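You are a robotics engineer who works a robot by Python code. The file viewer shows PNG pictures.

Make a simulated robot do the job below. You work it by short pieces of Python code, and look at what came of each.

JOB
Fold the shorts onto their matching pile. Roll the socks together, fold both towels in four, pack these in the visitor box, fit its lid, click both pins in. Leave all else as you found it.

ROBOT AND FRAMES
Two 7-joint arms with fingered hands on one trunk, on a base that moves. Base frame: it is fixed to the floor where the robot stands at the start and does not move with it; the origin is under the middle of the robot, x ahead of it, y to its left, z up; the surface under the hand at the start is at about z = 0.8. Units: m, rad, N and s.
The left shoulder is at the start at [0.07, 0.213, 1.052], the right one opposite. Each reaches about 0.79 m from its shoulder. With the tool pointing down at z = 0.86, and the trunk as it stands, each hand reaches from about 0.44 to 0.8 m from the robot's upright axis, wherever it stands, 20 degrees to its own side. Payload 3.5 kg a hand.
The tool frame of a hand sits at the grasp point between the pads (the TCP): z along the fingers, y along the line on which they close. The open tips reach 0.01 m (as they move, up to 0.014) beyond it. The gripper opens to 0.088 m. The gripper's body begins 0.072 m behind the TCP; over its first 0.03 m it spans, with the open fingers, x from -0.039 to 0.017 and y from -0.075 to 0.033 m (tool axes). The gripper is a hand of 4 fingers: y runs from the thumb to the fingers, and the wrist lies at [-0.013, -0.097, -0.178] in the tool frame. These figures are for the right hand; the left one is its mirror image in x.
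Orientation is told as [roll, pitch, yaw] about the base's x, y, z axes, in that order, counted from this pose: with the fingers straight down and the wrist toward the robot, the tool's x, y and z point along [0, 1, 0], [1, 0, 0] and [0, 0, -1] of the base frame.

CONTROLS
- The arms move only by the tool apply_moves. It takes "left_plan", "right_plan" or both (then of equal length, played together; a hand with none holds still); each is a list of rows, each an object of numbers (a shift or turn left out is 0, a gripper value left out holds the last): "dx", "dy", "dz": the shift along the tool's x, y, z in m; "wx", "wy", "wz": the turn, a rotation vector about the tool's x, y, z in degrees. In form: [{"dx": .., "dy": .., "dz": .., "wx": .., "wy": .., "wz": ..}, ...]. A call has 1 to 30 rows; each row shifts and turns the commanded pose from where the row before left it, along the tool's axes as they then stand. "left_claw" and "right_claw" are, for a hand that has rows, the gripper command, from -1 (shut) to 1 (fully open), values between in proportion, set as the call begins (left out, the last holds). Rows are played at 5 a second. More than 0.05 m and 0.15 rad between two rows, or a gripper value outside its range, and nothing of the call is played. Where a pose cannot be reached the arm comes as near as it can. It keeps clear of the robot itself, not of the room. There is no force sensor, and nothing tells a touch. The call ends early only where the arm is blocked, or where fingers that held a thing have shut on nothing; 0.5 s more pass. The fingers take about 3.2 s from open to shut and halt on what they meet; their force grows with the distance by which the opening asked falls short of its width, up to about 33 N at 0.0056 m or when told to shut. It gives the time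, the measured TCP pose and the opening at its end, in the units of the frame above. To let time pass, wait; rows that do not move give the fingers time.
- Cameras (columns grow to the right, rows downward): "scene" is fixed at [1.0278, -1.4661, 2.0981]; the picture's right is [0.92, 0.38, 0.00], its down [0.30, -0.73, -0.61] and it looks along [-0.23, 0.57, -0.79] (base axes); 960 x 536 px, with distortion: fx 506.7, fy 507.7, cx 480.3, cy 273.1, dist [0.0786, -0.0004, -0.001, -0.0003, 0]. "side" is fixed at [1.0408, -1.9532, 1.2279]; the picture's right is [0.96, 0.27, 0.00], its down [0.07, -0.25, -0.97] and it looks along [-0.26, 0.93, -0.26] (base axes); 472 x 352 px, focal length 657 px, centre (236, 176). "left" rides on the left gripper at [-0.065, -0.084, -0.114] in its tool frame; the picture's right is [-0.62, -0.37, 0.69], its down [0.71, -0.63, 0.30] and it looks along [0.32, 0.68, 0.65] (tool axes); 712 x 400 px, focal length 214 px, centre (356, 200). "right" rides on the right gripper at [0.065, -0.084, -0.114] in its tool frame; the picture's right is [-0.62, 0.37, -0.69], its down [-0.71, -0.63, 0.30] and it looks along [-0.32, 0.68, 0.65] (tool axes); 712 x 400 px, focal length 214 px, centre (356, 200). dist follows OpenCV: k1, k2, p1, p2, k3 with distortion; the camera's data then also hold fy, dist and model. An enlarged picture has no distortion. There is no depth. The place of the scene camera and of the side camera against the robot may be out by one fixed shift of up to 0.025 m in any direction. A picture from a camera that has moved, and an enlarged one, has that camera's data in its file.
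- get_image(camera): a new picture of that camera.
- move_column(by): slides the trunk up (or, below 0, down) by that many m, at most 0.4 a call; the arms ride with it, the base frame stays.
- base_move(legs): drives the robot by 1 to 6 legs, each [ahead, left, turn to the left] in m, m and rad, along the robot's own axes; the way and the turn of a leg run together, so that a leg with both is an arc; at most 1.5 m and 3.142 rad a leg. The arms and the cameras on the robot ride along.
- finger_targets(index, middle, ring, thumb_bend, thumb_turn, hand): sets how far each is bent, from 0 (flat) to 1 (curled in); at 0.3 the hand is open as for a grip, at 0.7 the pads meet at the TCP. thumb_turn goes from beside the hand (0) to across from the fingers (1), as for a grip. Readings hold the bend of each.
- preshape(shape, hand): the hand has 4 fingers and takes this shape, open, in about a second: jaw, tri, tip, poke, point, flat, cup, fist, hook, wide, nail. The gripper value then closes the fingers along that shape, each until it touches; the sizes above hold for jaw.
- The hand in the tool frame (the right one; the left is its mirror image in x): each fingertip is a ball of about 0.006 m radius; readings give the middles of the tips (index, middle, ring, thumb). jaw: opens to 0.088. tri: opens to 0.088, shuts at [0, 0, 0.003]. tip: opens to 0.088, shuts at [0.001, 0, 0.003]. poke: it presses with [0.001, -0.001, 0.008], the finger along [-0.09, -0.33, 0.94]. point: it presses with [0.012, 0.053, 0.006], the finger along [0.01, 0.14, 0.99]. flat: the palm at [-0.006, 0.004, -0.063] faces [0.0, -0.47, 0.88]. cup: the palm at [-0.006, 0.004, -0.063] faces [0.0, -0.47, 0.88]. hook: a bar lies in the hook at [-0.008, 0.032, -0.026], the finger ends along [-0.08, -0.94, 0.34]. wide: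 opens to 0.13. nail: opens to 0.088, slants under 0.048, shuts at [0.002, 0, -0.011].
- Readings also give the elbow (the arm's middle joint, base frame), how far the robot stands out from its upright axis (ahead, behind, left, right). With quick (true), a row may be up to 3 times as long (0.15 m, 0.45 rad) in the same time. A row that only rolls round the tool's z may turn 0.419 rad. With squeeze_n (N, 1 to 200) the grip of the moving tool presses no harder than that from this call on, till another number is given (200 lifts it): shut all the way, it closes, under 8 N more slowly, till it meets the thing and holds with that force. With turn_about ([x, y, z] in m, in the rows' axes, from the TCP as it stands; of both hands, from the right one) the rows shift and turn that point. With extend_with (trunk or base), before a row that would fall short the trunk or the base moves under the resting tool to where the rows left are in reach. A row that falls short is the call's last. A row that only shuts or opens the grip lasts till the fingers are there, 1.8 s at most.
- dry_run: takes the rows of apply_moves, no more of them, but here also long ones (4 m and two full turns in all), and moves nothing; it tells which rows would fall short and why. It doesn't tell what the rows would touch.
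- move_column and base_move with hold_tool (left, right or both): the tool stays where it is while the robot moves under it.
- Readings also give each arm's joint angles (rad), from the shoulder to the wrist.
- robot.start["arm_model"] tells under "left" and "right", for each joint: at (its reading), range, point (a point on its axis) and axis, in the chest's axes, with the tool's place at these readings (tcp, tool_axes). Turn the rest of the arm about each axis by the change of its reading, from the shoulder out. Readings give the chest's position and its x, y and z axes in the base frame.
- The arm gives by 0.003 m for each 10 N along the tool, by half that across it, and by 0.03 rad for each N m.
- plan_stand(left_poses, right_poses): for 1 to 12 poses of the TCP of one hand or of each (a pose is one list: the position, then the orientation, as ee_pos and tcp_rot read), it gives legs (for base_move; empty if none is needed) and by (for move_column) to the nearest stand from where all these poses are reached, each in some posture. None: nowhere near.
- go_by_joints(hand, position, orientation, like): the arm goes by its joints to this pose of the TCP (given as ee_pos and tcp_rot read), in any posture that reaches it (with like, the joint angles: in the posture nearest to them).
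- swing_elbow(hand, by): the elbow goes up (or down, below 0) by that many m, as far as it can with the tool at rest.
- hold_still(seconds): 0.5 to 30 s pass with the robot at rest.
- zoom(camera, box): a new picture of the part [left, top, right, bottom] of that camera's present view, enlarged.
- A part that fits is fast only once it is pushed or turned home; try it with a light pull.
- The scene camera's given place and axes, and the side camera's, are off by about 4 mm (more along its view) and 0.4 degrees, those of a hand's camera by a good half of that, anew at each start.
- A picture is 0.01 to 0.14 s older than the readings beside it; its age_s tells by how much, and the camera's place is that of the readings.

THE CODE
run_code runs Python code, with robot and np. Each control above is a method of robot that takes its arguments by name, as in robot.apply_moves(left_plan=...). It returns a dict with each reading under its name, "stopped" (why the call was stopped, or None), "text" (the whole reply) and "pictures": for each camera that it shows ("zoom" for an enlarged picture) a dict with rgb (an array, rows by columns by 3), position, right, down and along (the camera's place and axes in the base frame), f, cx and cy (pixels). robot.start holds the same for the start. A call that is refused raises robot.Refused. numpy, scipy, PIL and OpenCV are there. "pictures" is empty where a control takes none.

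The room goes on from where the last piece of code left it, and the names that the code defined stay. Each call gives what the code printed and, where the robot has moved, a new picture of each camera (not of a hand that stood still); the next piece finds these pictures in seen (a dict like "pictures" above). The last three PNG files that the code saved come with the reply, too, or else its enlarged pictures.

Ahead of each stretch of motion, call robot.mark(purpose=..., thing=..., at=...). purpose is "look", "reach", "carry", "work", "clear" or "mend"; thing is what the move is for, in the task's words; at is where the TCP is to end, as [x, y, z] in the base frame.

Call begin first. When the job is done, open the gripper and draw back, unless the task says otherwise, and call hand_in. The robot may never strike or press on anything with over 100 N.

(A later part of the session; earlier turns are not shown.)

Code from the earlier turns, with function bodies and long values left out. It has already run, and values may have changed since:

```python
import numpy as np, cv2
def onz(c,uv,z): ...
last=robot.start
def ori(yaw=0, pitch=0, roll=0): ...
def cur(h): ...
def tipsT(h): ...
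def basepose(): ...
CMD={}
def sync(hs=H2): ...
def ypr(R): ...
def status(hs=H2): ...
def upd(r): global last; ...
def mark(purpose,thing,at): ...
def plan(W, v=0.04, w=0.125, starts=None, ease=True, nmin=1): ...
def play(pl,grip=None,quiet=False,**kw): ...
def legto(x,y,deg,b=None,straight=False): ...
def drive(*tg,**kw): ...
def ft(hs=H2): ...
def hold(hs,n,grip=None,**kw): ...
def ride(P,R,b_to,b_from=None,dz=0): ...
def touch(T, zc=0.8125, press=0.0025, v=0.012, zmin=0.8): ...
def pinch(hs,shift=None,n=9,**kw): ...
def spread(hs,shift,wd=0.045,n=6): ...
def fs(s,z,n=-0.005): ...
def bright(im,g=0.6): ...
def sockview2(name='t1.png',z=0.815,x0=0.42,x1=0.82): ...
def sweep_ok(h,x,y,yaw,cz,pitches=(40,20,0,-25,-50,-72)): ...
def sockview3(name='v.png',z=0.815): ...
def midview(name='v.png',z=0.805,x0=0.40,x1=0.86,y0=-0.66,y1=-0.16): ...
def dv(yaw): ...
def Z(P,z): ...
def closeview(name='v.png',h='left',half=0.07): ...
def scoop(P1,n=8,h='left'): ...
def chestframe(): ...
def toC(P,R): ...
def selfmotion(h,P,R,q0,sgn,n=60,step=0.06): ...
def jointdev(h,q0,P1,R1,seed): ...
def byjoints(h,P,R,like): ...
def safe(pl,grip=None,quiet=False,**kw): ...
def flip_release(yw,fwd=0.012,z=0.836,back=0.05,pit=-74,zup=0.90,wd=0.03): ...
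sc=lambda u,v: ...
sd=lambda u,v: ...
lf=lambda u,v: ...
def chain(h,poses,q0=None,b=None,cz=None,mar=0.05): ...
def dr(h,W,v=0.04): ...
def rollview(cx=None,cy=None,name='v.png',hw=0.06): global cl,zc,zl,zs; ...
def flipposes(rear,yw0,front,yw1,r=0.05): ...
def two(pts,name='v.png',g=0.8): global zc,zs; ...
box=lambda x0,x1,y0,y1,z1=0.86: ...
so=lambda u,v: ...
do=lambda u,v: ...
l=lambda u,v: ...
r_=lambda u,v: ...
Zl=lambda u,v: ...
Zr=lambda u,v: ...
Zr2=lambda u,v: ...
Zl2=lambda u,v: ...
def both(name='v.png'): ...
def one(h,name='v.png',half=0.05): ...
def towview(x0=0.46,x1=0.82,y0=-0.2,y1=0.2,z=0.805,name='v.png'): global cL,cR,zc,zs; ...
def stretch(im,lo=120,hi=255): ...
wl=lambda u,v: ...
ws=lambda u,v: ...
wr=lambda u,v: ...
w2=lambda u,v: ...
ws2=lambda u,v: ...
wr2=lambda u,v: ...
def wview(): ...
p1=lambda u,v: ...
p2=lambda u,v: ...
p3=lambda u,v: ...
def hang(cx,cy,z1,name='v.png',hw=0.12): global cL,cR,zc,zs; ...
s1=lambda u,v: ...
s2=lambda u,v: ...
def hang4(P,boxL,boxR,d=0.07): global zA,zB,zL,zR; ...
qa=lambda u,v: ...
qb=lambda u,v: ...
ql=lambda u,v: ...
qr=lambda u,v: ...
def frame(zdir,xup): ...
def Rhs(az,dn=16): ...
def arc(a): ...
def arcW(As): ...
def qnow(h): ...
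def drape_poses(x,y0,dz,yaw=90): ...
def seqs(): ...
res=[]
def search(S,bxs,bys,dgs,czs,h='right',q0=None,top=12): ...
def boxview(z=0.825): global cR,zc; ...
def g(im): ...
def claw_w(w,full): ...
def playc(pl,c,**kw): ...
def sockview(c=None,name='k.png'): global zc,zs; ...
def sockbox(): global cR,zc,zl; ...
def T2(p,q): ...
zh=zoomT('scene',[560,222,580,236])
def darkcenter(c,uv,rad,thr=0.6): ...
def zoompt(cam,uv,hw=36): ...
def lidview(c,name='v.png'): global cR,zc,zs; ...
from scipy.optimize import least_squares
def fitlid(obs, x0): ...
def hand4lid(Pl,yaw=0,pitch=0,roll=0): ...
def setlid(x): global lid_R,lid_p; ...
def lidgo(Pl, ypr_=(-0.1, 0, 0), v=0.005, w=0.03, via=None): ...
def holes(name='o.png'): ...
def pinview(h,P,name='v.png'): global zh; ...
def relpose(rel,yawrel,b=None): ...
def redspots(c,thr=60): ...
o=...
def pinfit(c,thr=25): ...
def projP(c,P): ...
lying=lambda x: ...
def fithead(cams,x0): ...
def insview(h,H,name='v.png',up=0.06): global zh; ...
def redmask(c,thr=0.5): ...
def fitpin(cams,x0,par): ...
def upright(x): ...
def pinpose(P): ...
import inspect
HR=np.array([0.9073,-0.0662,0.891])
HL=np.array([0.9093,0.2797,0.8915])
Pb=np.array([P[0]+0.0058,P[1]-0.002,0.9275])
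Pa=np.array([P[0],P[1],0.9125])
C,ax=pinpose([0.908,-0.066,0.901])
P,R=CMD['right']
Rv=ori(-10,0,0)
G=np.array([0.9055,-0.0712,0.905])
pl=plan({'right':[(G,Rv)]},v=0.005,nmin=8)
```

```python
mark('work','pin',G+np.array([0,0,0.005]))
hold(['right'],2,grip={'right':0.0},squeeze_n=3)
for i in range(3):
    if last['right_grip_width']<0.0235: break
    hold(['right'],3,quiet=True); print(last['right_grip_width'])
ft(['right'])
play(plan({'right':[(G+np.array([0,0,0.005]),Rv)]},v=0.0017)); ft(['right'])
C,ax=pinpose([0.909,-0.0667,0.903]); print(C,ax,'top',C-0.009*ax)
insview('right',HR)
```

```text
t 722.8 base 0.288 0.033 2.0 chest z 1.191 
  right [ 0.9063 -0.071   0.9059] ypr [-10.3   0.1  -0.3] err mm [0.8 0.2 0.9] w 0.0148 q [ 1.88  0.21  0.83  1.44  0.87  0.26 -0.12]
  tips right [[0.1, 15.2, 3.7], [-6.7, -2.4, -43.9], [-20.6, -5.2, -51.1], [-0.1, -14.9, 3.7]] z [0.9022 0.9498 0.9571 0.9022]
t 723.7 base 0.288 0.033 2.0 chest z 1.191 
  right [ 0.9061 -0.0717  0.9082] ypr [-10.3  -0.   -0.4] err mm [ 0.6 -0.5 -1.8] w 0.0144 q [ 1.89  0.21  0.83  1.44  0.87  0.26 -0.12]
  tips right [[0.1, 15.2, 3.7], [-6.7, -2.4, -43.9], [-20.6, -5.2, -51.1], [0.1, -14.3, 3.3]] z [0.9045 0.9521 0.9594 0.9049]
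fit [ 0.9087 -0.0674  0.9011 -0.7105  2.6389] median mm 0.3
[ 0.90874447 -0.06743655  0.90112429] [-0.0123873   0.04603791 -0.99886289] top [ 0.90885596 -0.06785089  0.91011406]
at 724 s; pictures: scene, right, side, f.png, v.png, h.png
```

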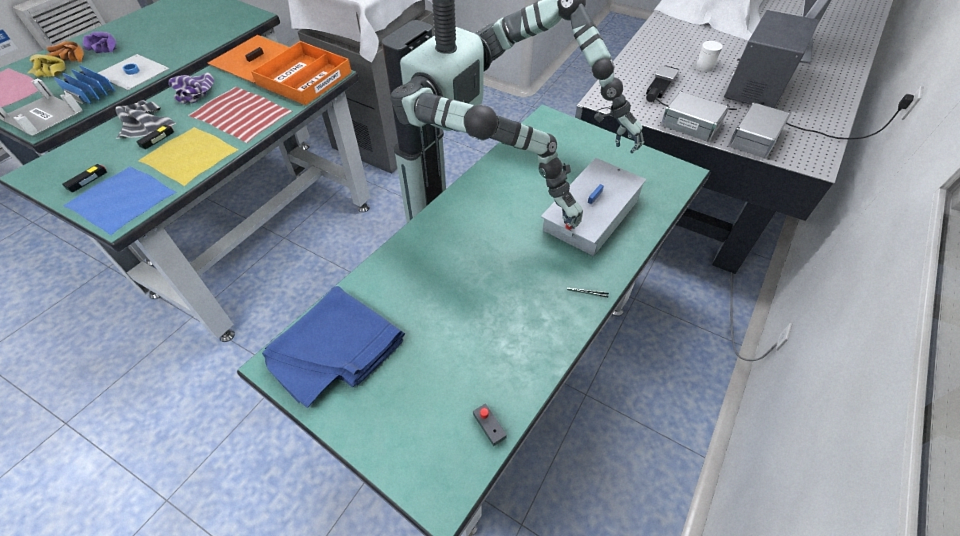

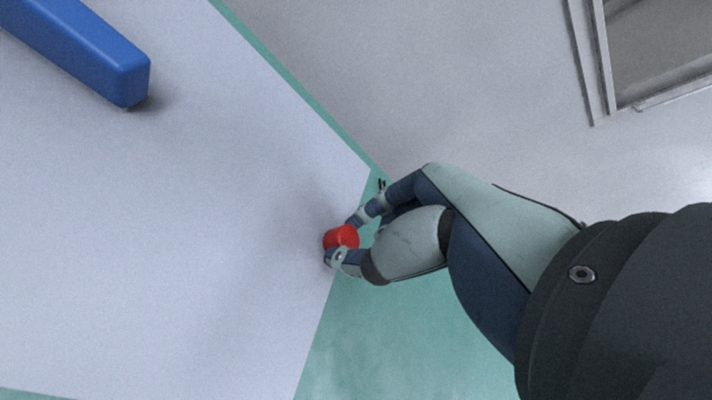

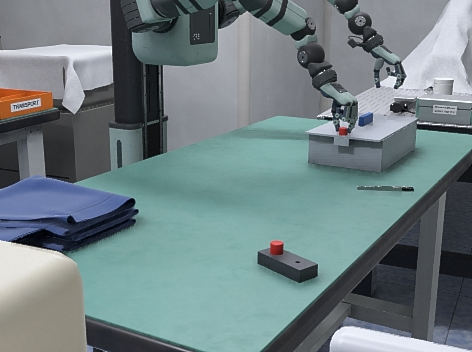

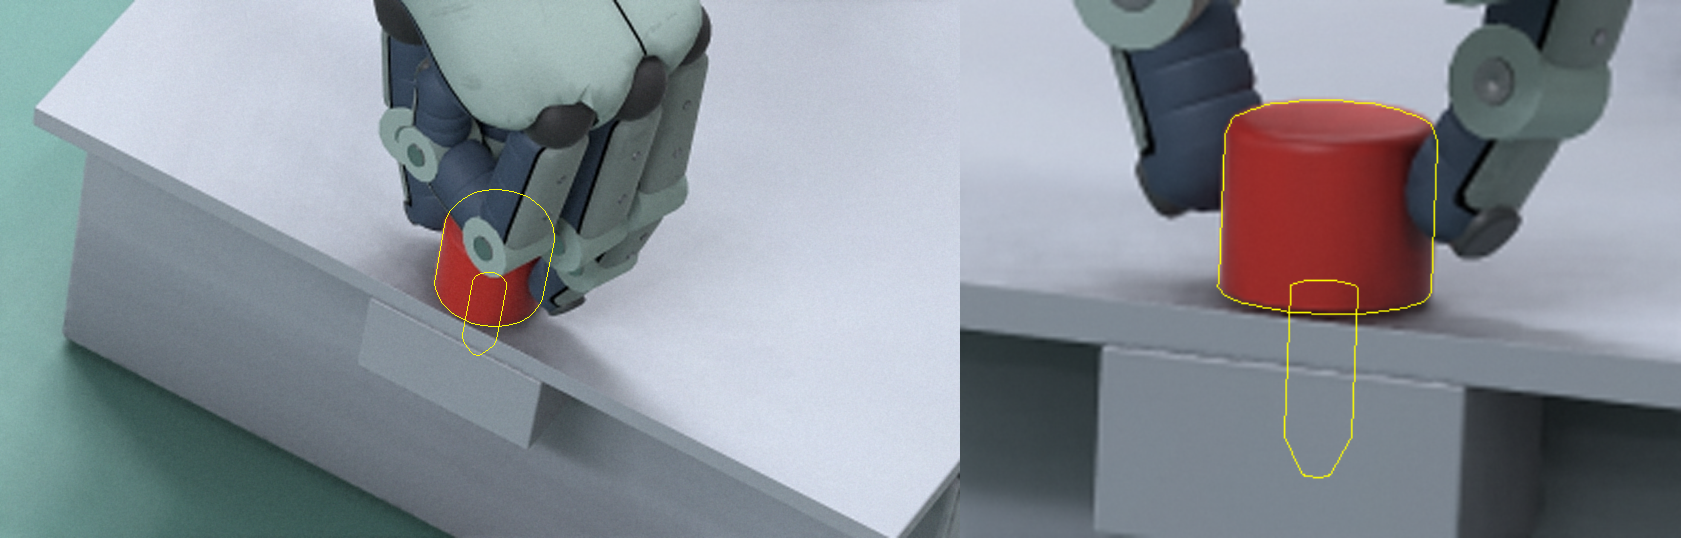

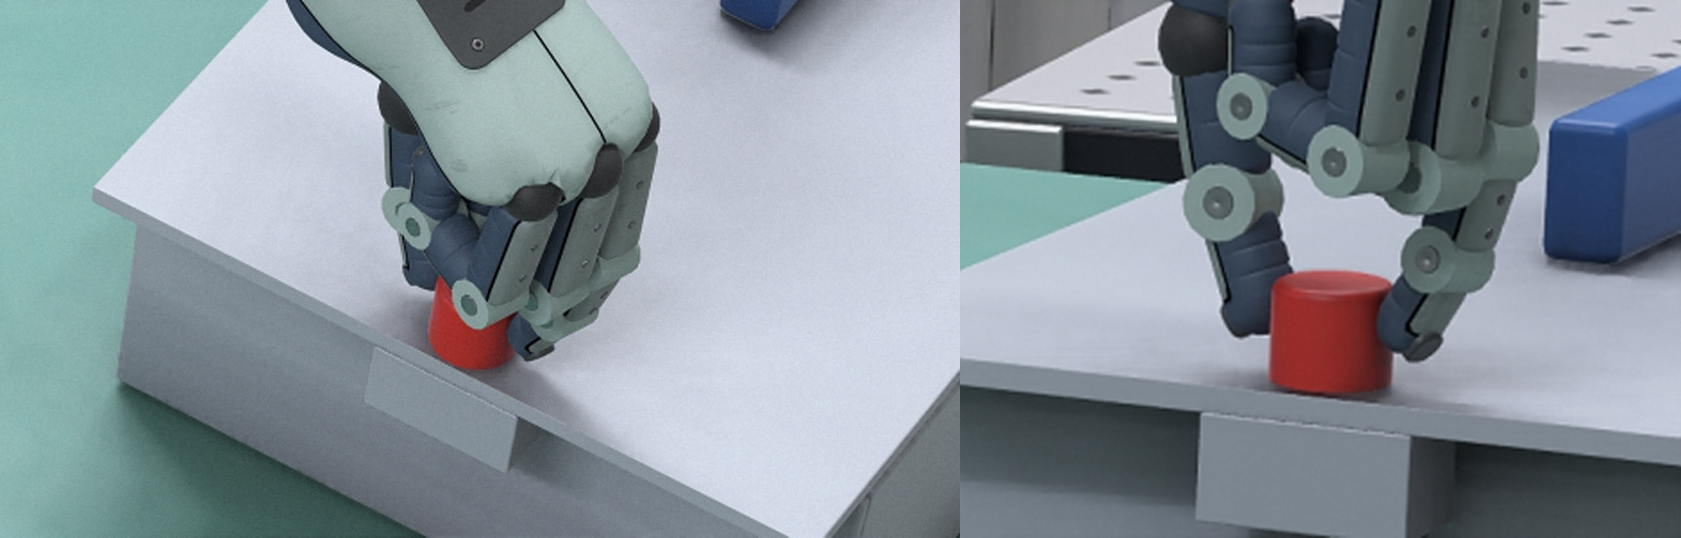

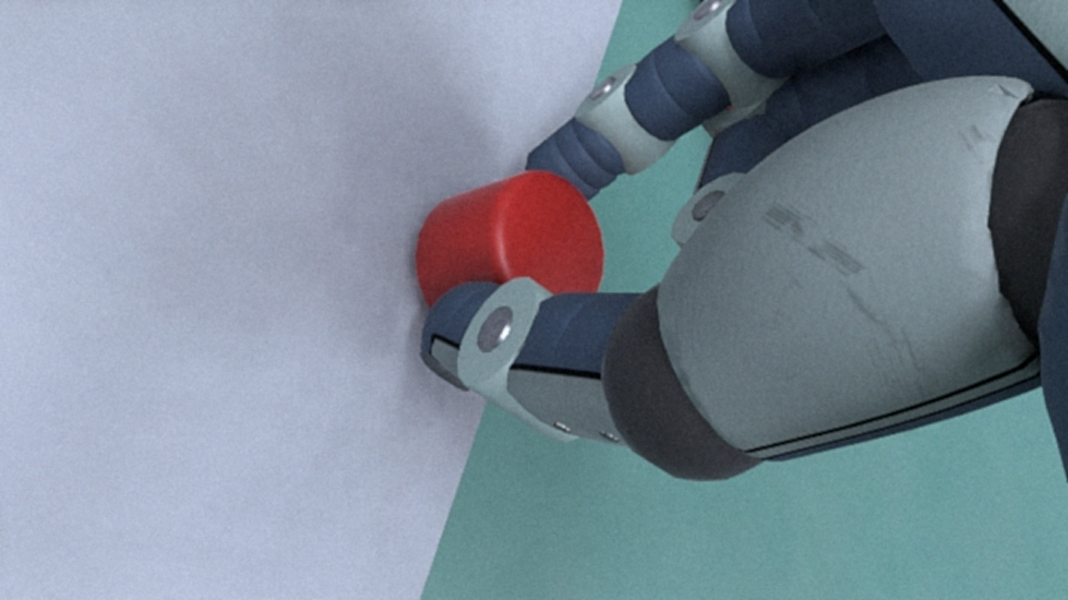

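```python
P,R=CMD['right']
Pr=np.array([0.86,-0.12,0.99])
mark('clear','pin',Pr)
play({'right':[(P-np.array([0,0,0.001]),R)]*2},grip={'right':0.045},squeeze_n=30,quiet=True); print(last['right_grip_width'])
safe(plan({'right':[(Z(P,0.935),R),(Pr,R)]},v=[0.01,0.035]))
C,ax=pinpose([0.909,-0.0667,0.903]); print(C,ax)
CB,axB=pinpose([1.0456,-0.722,0.832]); print(CB,axB)
```

```text
0.0454
t 727.5 base 0.288 0.033 2.0 chest z 1.190 
  right [ 0.8606 -0.1206  0.9894] ypr [-10.2   0.1  -0.2] err mm [ 0.6 -0.6 -0.6] w 0.0454 q [ 2.14  0.44  0.87  1.79  1.    0.24 -0.08]
fit [ 0.9084 -0.0669  0.901  -0.9799  2.5188] median mm 0.21
[ 0.90844705 -0.066927    0.90102232] [-0.01708456  0.04394146 -0.99888801]
fit [ 1.0456 -0.7218  0.8326  1.6351 -2.2669] median mm 0.12
[ 1.0456292  -0.72180018  0.83261733] [ 0.02851158 -0.03953925 -0.99881116]
at 728 s; pictures: scene, right, side, f.png
```

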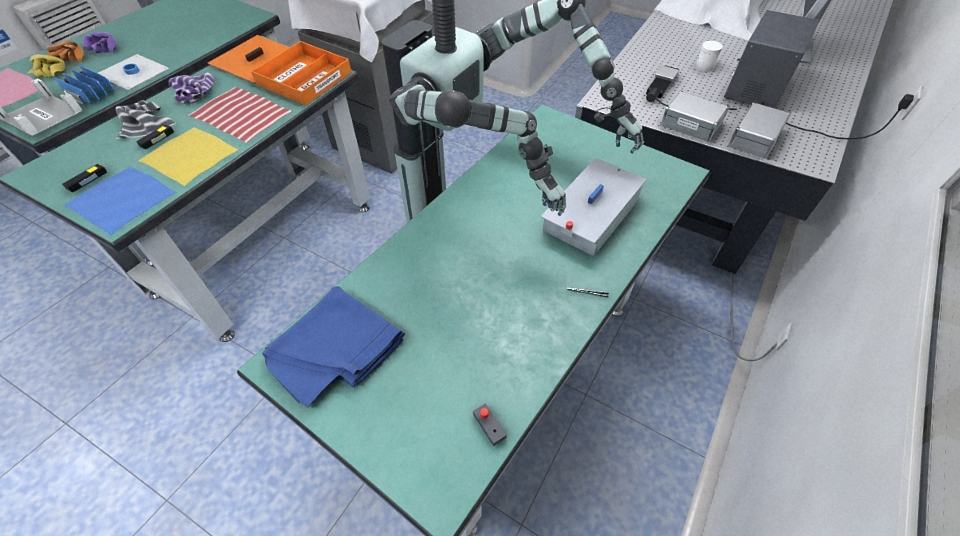

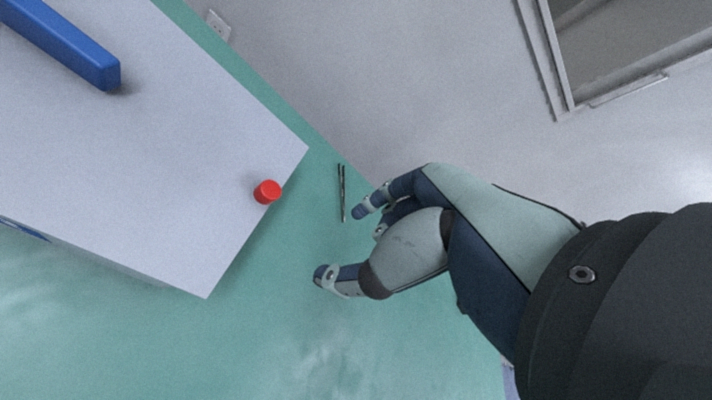

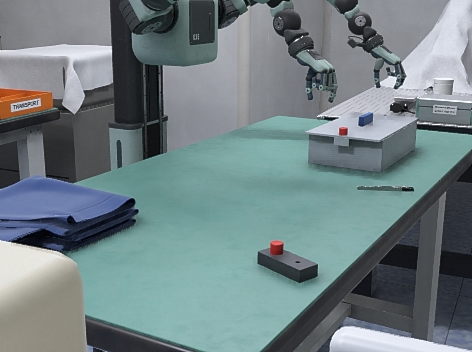

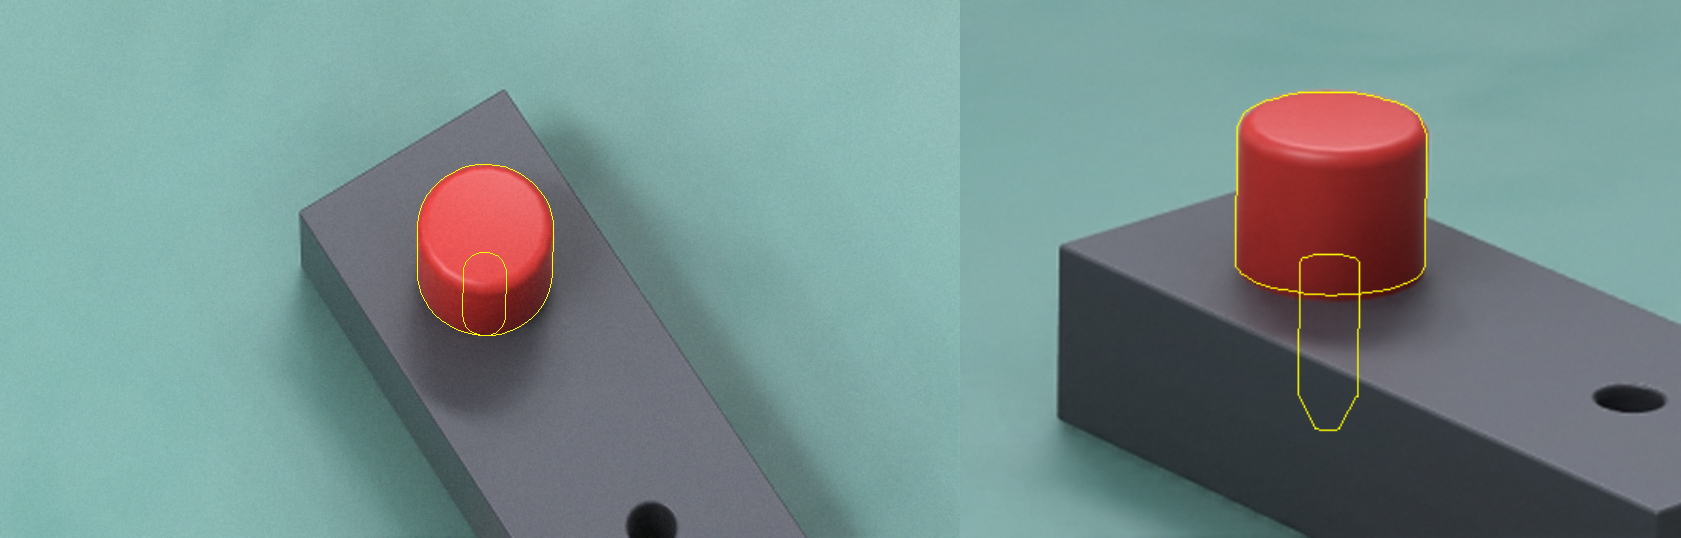

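```python
GB=np.array([1.042,-0.714,0.836])
for b in [(0.37,-0.46,-42),(0.37,-0.46,-30),(0.37,-0.46,-35)]:
    for cz in (1.19,1.13):
        out=chain('left',[(Z(GB,0.95),ori(b[2]+4,0)),(Z(GB,0.88),ori(b[2]+4,0)),(GB,ori(b[2]+4,0))],qnow('left'),b,cz)
        print(b,cz,[np.round(e,4) for q,e in out],out[-1][0].round(2))
print(basepose(),cur('left')[0],cur('right')[0])
```

```text
(0.37, -0.46, -42) 1.19 [np.float64(0.0002), np.float64(0.0001), np.float64(0.0001)] [ 1.72  0.31  0.42  1.05  0.27 -0.02 -0.42]
(0.37, -0.46, -42) 1.13 [np.float64(0.0002), np.float64(0.0001), np.float64(0.0)] [ 1.89  0.33  0.42  1.17  0.34 -0.06 -0.42]
(0.37, -0.46, -30) 1.19 [np.float64(0.0001), np.float64(0.0), np.float64(0.0001)] [ 1.5  -0.11  0.43  0.49  0.45 -0.26 -0.28]
(0.37, -0.46, -30) 1.13 [np.float64(0.0), np.float64(0.0003), np.float64(0.0001)] [ 1.71 -0.06  0.48  0.73  0.5  -0.24 -0.27]
(0.37, -0.46, -35) 1.19 [np.float64(0.0001), np.float64(0.0002), np.float64(0.0001)] [ 1.63  0.08  0.46  0.81  0.38 -0.12 -0.33]
(0.37, -0.46, -35) 1.13 [np.float64(0.0001), np.float64(0.0002), np.float64(0.0001)] [ 1.8   0.11  0.48  0.95  0.43 -0.14 -0.32]
[0.28799399 0.03310078 0.03476914] [0.9021122  0.29983668 0.9758    ] [ 0.86064709 -0.12060344  0.9894    ]
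at 728 s; pictures: none, as the robot has not moved
```

```python
mark('reach','second pin',GB)
r=drive((0.37,-0.46,-42))
if not r['stopped']:
    upd(robot.preshape(shape='tip',hand='left')); sync()
    RB=ori(-38,0)
    safe(plan({'left':[(Z(GB,0.92),RB),(Z(GB,0.862),RB)]},v=[0.03,0.02]),grip={'left':0.04},squeeze_n=8); ft(['left'])
    pinview('left',CB)
```

```text
t 734.7 base 0.380 -0.363 -33.4 chest z 1.190 STOP:stopped in leg 1: the robot was blocked; the commanded pose is now the measured one
  left [ 1.0375 -0.5003  0.9763] ypr [-30.4   0.1   0. ] err mm [0. 0. 0.] w 0.0392 q [ 2.22  0.42  0.42  1.56  0.44  0.   -0.38]
  right [ 0.761  -0.8196  0.9892] ypr [-45.5  -0.   -0.1] err mm [0. 0. 0.] w 0.0454 q [ 2.15  0.44  0.87  1.79  1.    0.23 -0.08]
at 735 s; pictures: scene, right, left, side
```

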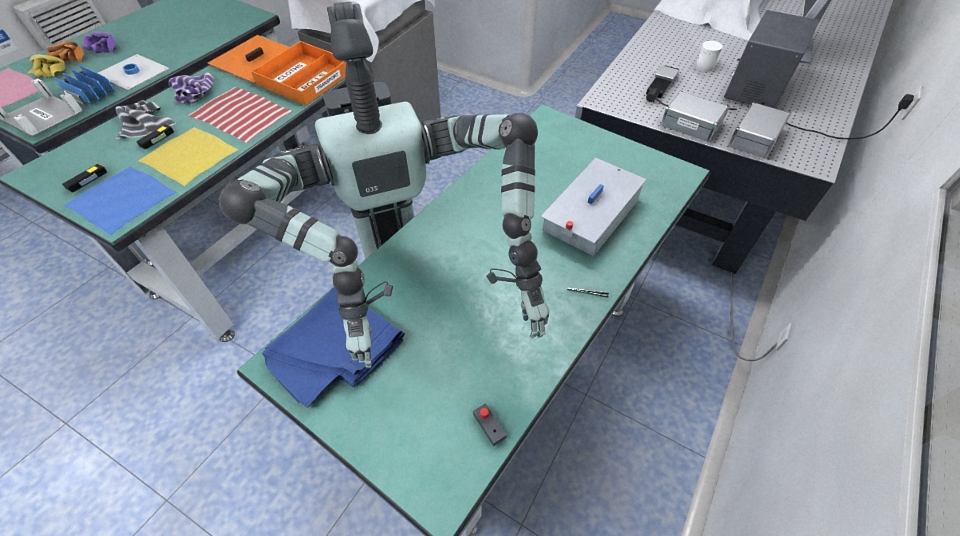

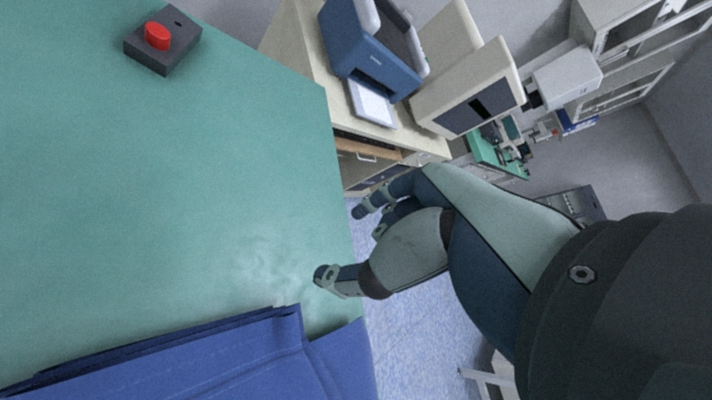

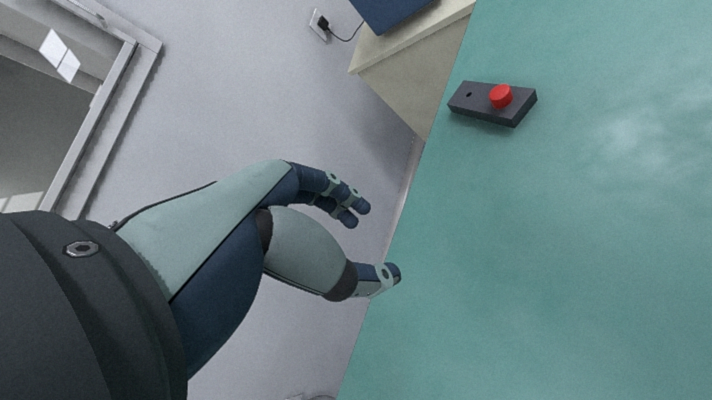

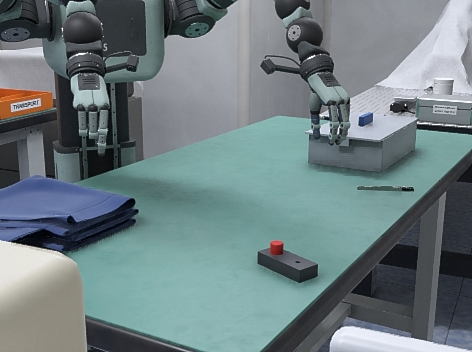

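```python
print(r['text'][:300])
def arcpath(b,tg,n=20):
    b=np.array([b[0],b[1],np.radians(b[2])]); out=[]
    for x,y,deg in tg:
        l=legto(x,y,deg,b); p=b.copy()
        for i in range(n):
            th=p[2]+l[2]/n/2
            p=p+np.array([np.cos(th)*l[0]-np.sin(th)*l[1],np.sin(th)*l[0]+np.cos(th)*l[1],l[2]])/n; out.append(p)
        b=np.array([x,y,np.radians(deg)])
    return np.array(out)
a=arcpath((0.288,0.033,2),[(0.37,-0.46,-42)]); print('old',a[::3].round(3),a[-1].round(3))
b=basepose(); a=arcpath((b[0],b[1],np.degrees(b[2])),[(0.36,-0.46,-42)]); print('new',a[::5].round(3),a[-1].round(3))
out=chain('left',[(Z(GB,0.95),ori(-38,0)),(GB,ori(-38,0))],qnow('left'),(0.36,-0.46,-42),1.19); print(out)
print(pinpose([0.909,-0.0667,0.903])); print(pinpose([1.0456,-0.722,0.832]))
```

```text
t: 734.7
left_ee_pos: [0.8809, -0.7421, 0.9763]
left_tcp_rot: [0.0, -0.002, -0.782]
left_grip_width: 0.0392
left_shape: tri
left_bend: [0.52, 0.52, 0.95, 0.53, 1.0]
left_fingertips: [[-0.0083, 0.0261, 0.0028], [0.0082, 0.0258, 0.0027], [0.0206, -0.0053, -0.0469], [0.0001, -0.0268, 0.0024]]
left_join
old [[ 0.301  0.011 -0.003]
 [ 0.335 -0.058 -0.119]
 [ 0.36  -0.131 -0.234]
 [ 0.377 -0.206 -0.349]
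 [ 0.385 -0.282 -0.464]
 [ 0.385 -0.359 -0.579]
 [ 0.375 -0.435 -0.695]] [ 0.37  -0.46  -0.733]
new [[ 0.379 -0.368 -0.59 ]
 [ 0.375 -0.393 -0.627]
 [ 0.371 -0.417 -0.665]
 [ 0.365 -0.441 -0.703]] [ 0.36  -0.46  -0.733]
[(array([ 1.9988172 ,  0.34052982,  0.41957004,  1.17206777,  0.3836777 , -0.15397212, -0.43375491]), np.float64(9.703011686673888e-06)), (array([ 1.69797603,  0.30211507,  0.42220406,  0.98399527,  0.26368049, -0.06131372, -0.43249764]), np.float64(1.6800538374493137e-05))]
fit [ 0.9085 -0.0671  0.9012 -0.0475 -0.5193] median mm 0.31
(array([ 0.90854628, -0.06707522,  0.90122454]), array([-0.00082837, -0.00906394, -0.99995858]))
fit [ 1.0456 -0.7218  0.8326  1.3683 -1.9961] median mm 0.14
(array([ 1.04562342, -0.72178458,  0.83257425]), array([ 0.02386535, -0.0348209 , -0.99910858]))
at 735 s; pictures: f.png
```

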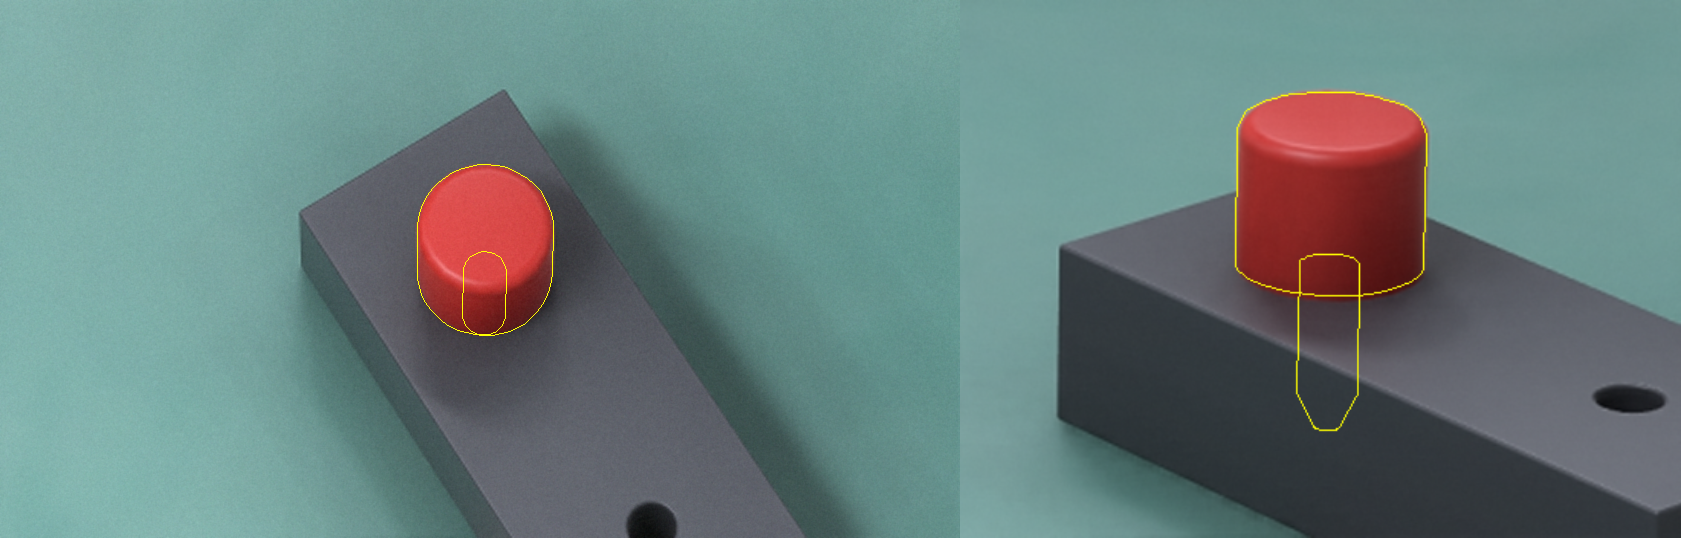

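```python
mark('reach','second pin',GB)
r=drive((0.352,-0.46,-42))
if not r['stopped']:
    upd(robot.preshape(shape='tip',hand='left')); sync()
    RB=ori(-38,0)
    safe(plan({'left':[(Z(GB,0.92),RB),(Z(GB,0.862),RB)]},v=[0.025,0.015]),grip={'left':0.04},squeeze_n=8); ft(['left'])
    pinview('left',CB)
```

```text
t 736.5 base 0.352 -0.462 -41.8 chest z 1.190 
  left [ 0.9824 -0.6933  0.9768] ypr [-39.1   0.1  -0.1] err mm [0. 0. 0.] w 0.0392 q [ 2.22  0.42  0.42  1.57  0.44  0.   -0.38]
  right [ 0.6605 -0.9669  0.9905] ypr [-54.2   0.1  -0.2] err mm [0. 0. 0.] w 0.0454 q [ 2.15  0.44  0.87  1.79  1.    0.23 -0.08]
t 739.7 base 0.352 -0.462 -41.8 chest z 1.190 
  left [ 1.0418 -0.7137  0.8621] ypr [-38.1  -0.2   0. ] err mm [-0.2  0.3  0.1] w 0.0405 q [ 1.79  0.32  0.4   1.06  0.27 -0.07 -0.43]
  tips left [[-0.1, 26.0, 2.3], [6.2, -3.1, -40.5], [21.4, -6.0, -45.6], [0.1, -26.1, 0.9]] z [0.8597 0.9026 0.9077 0.8613]
at 740 s; pictures: scene, right, left, side, v.png, h.png
```

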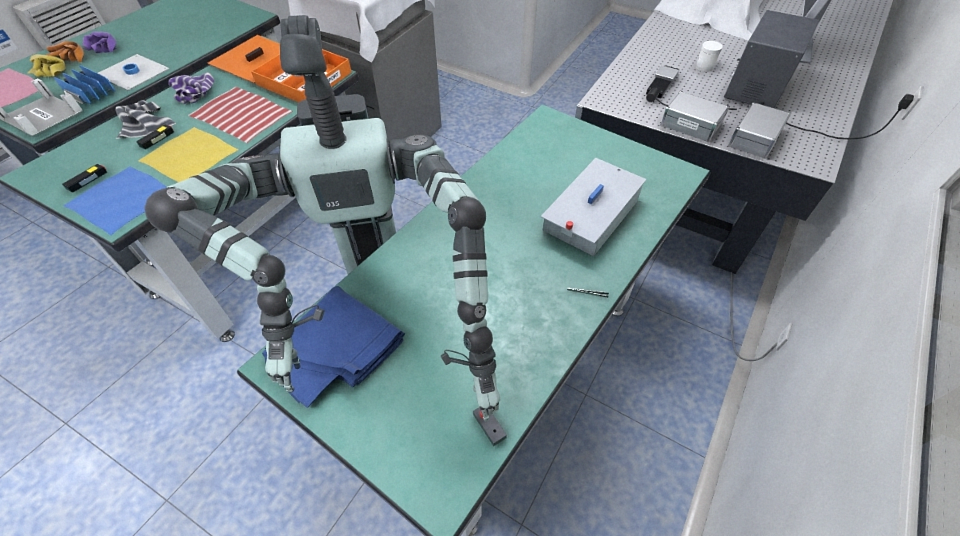

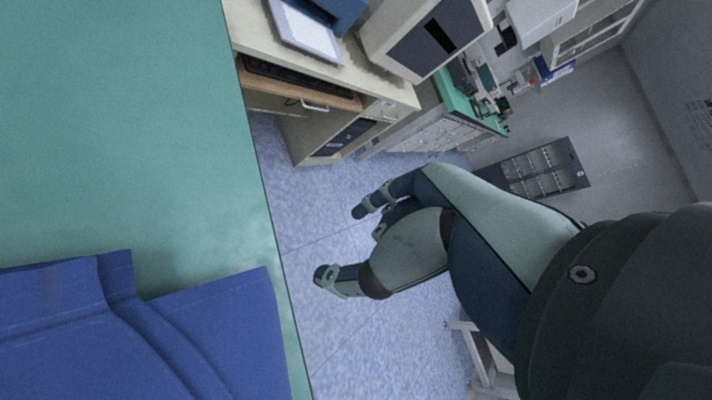

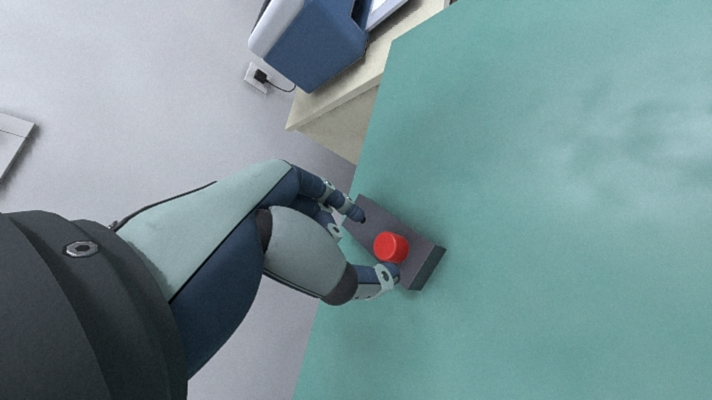

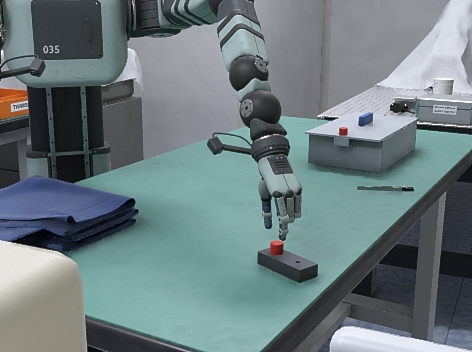

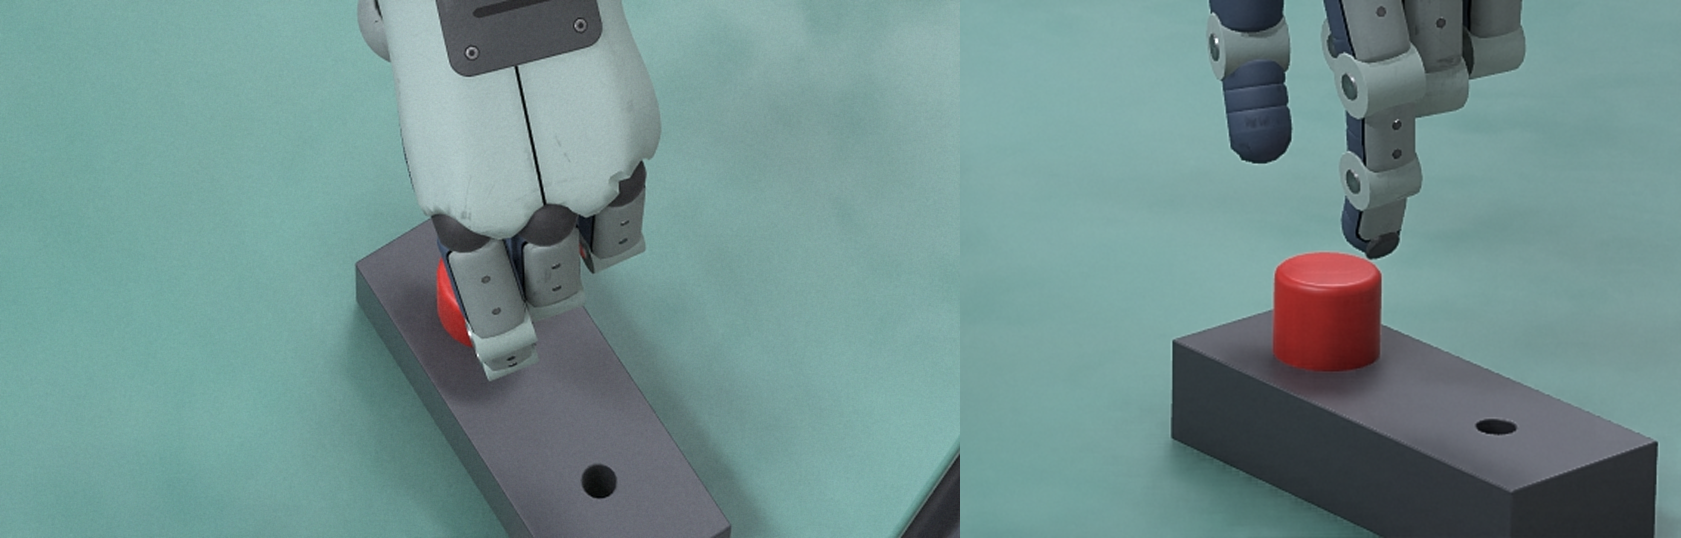

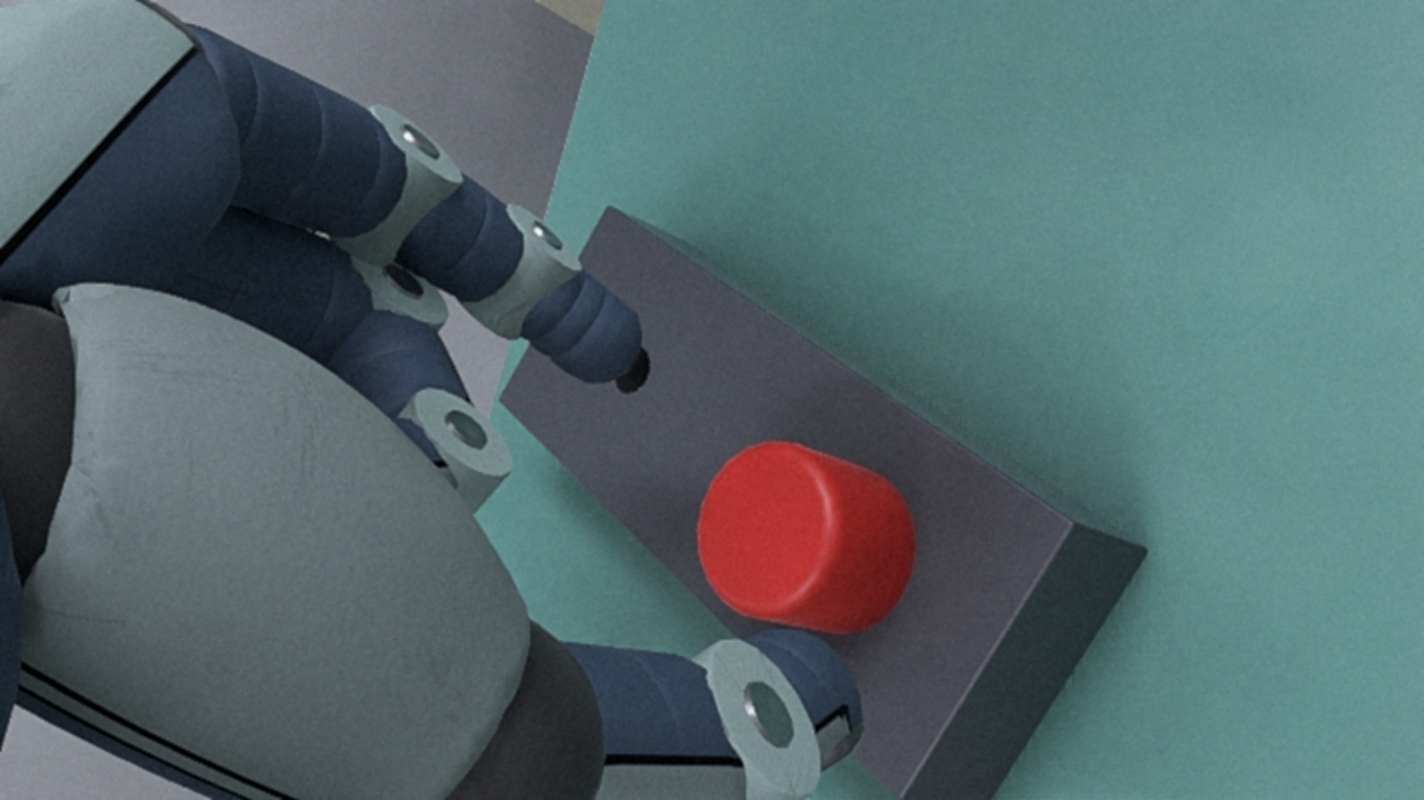

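```python
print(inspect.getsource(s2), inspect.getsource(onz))
T=tipsT('left'); P,R=cur('left')
# side rays of thumb and index balls; told tips + one common offset
def rayof(s): 
    a=onz(*s,0.9); b=onz(*s,0.8); d=(b-a)/np.linalg.norm(b-a); return a,d
th=rayof(s2(1260,133)); ix=rayof(s2(1371,228))
sc=zh['rgb'].shape[1]/1424
pt=rayof((zh,766*sc,533*sc))
pintop=CB+np.array([0,0,0.009])
from scipy.optimize import least_squares
def res(o):
    r=[]
    for (a,d),t in((th,T[3]),(ix,T[0])):
        r+=list(np.cross(t+o-a,d))
    a,d=pt; r+=list(np.cross(pintop-(a+o),d))
    return r
o=least_squares(res,[0,0,0]); print('offset scene-told',o.x.round(4),np.round(np.array(res(o.x))*1000,2))
pin_told=CB-o.x; print(pin_told, 'in tool',(R.T@(pin_told-P)).round(4))
```

```text
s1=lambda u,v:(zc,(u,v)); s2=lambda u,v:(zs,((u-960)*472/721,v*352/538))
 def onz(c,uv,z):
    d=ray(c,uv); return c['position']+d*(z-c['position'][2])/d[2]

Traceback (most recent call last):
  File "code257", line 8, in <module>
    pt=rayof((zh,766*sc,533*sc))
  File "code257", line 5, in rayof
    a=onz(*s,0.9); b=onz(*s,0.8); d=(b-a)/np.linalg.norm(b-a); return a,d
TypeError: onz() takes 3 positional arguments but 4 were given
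at 740 s; pictures: none, as the robot has not moved
```

```python
pt=rayof((zh,(766*sc,533*sc)))
pintop=CB+np.array([0,0,0.009])
from scipy.optimize import least_squares
def res(o):
    r=[]
    for (a,d),t in((th,T[3]),(ix,T[0])):
        r+=list(np.cross(t+o-a,d))
    a,d=pt; r+=list(np.cross(pintop-(a+o),d))
    return r
o=least_squares(res,[0,0,0]); print('offset scene-told',o.x.round(4),np.round(np.array(res(o.x))*1000,2))
pin_told=CB-o.x; print(pin_told, 'in tool',(R.T@(pin_told-P)).round(4))
```

```text
offset scene-told [ 0.0025 -0.0114  0.0012] [ 0.15  0.29  0.54 -0.74 -0.27  0.19 -0.41  0.78 -0.31]
[ 1.04315007 -0.71035252  0.8313682 ] in tool [ 0.0035 -0.0009  0.0307]
at 740 s; pictures: none, as the robot has not moved
```

```python
GB=pin_told+RB@np.array([0.0003,0,-0.0035])
mark('reach','second pin',GB)
safe(plan({'left':[(Z(GB,0.85),RB),(GB,RB)]},v=[0.008,0.006]),grip={'left':0.034})
hold(['left'],2,grip={'left':0.0},squeeze_n=6); ft(['left'])
pinview('left',CB)
```

```text
t 741.2 base 0.352 -0.462 -41.8 chest z 1.190 
  left [ 1.0434 -0.7107  0.8349] ypr [-38.1  -0.2   0. ] err mm [ 0.1 -0.6  0. ] w 0.0344 q [ 1.71  0.32  0.4   1.    0.24 -0.06 -0.43]
t 743.1 base 0.352 -0.462 -41.8 chest z 1.190 
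  left [ 1.0438 -0.7105  0.835 ] ypr [-38.   -0.2   0. ] err mm [ 0.4 -0.4  0.1] w 0.0164 q [ 1.71  0.32  0.4   1.    0.24 -0.06 -0.43]
  tips left [[-0.2, 14.7, 3.3], [7.8, -3.1, -45.6], [21.0, -5.9, -52.2], [0.1, -14.9, 2.9]] z [0.8317 0.8806 0.8872 0.8321]
at 743 s; pictures: scene, left, side, v.png, h.png
```

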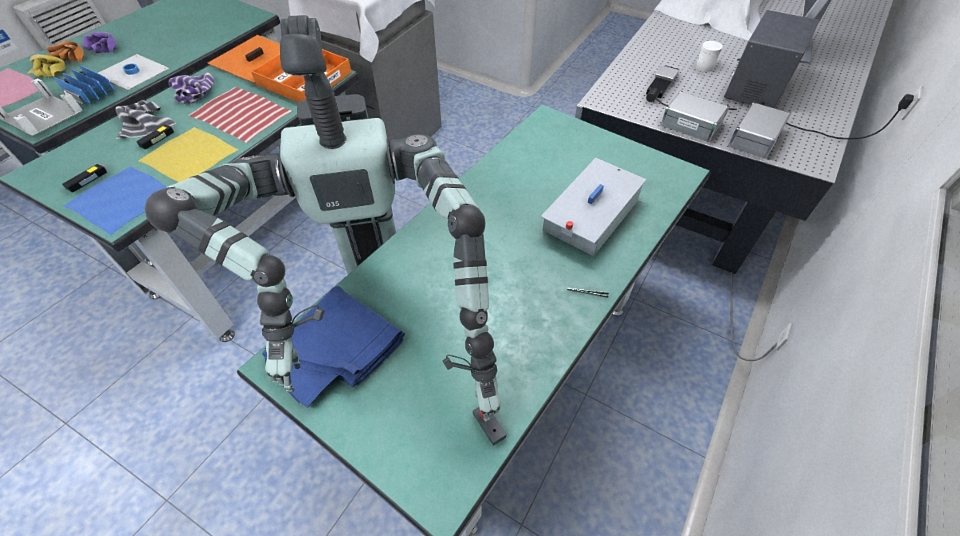

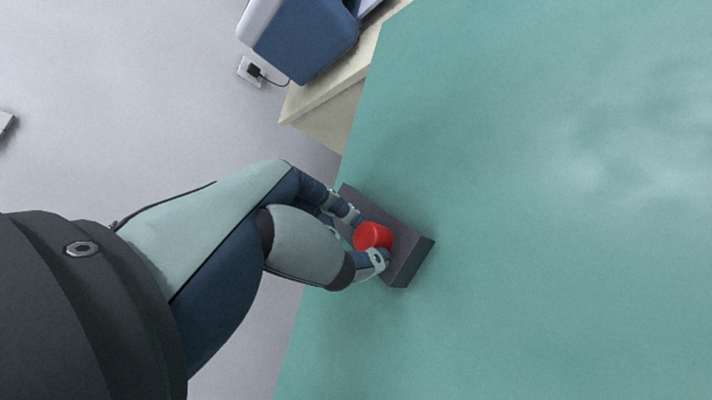

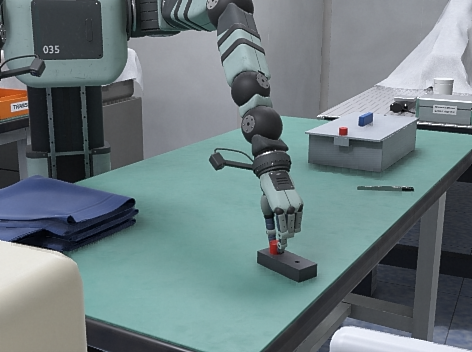

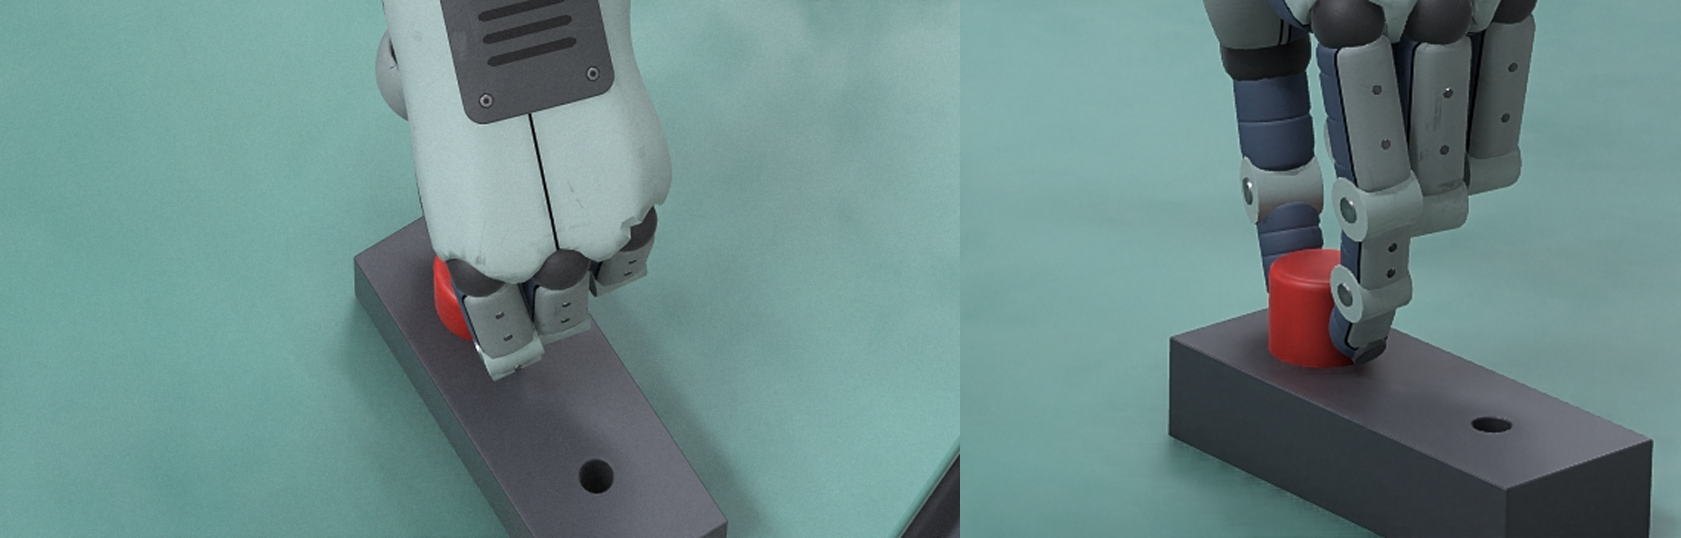

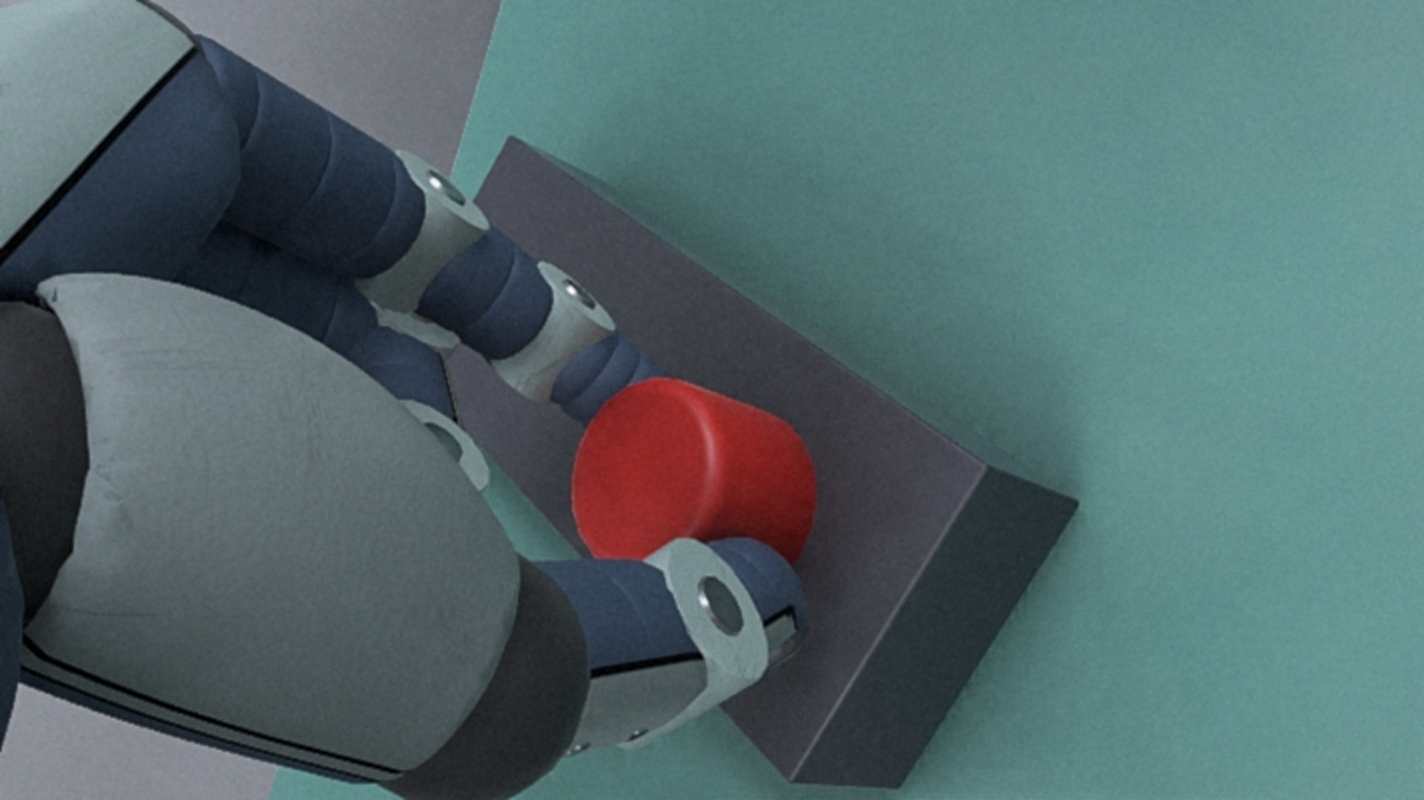

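```python
bT=(0.28,0.05,0)
HLt=HL-o.x*np.array([1,1,0]); print(HLt)
Pc,Rc=ride(Z(HLt,0.975),ori(4,0),bT); print(Pc,ypr(Rc))
mark('carry','second pin',Z(HLt,0.915))
safe(plan({'left':[(Z(GB,0.866),RB),(Z(GB,0.89),RB),(Pc,Rc)]},v=[0.008,0.015,0.025])); ft(['left'])
Cg,axg=pinpose(cur('left')[0]+o.x-np.array([0,0,0.003])); print(Cg,axg,(Rc.T@(Cg-o.x-cur('left')[0])).round(4))
b=basepose(); b=(b[0],b[1],np.degrees(b[2]))
for tg in ([bT],[(0.29,-0.25,-22),bT]):
    a=arcpath(b,tg); print(a[:,0].max().round(3),a[::4,0].round(3))
pinview('left',Cg)
```

```text
[0.90682087 0.29114765 0.8915    ]
[ 0.98019124 -0.70000984  0.975     ] [-37.78185084  -0.           0.        ]
t 745.8 base 0.352 -0.462 -41.8 chest z 1.190 
  left [ 0.9797 -0.7003  0.9752] ypr [-38.   -0.2  -0.1] err mm [-0.5 -0.3  0.2] w 0.0164 q [ 2.21  0.4   0.43  1.55  0.46  0.   -0.35]
  tips left [[-0.2, 14.7, 3.3], [7.0, -1.6, -48.8], [20.9, -3.7, -55.2], [0.1, -14.9, 2.9]] z [0.9719 1.024  1.0304 0.9723]
fit [ 0.9796 -0.71    0.9741  0.9713  0.2397] median mm 0.18
[ 0.97963616 -0.70998825  0.97408952] [ 0.01695223  0.00418329 -0.99984755] [-0.0002 -0.0031  0.0024]
0.37 [0.358 0.37  0.366 0.348 0.314]
0.351 [0.351 0.344 0.333 0.32  0.304 0.292 0.298 0.3   0.297 0.289]
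at 746 s; pictures: scene, left, side, f.png, v.png, h.png
```

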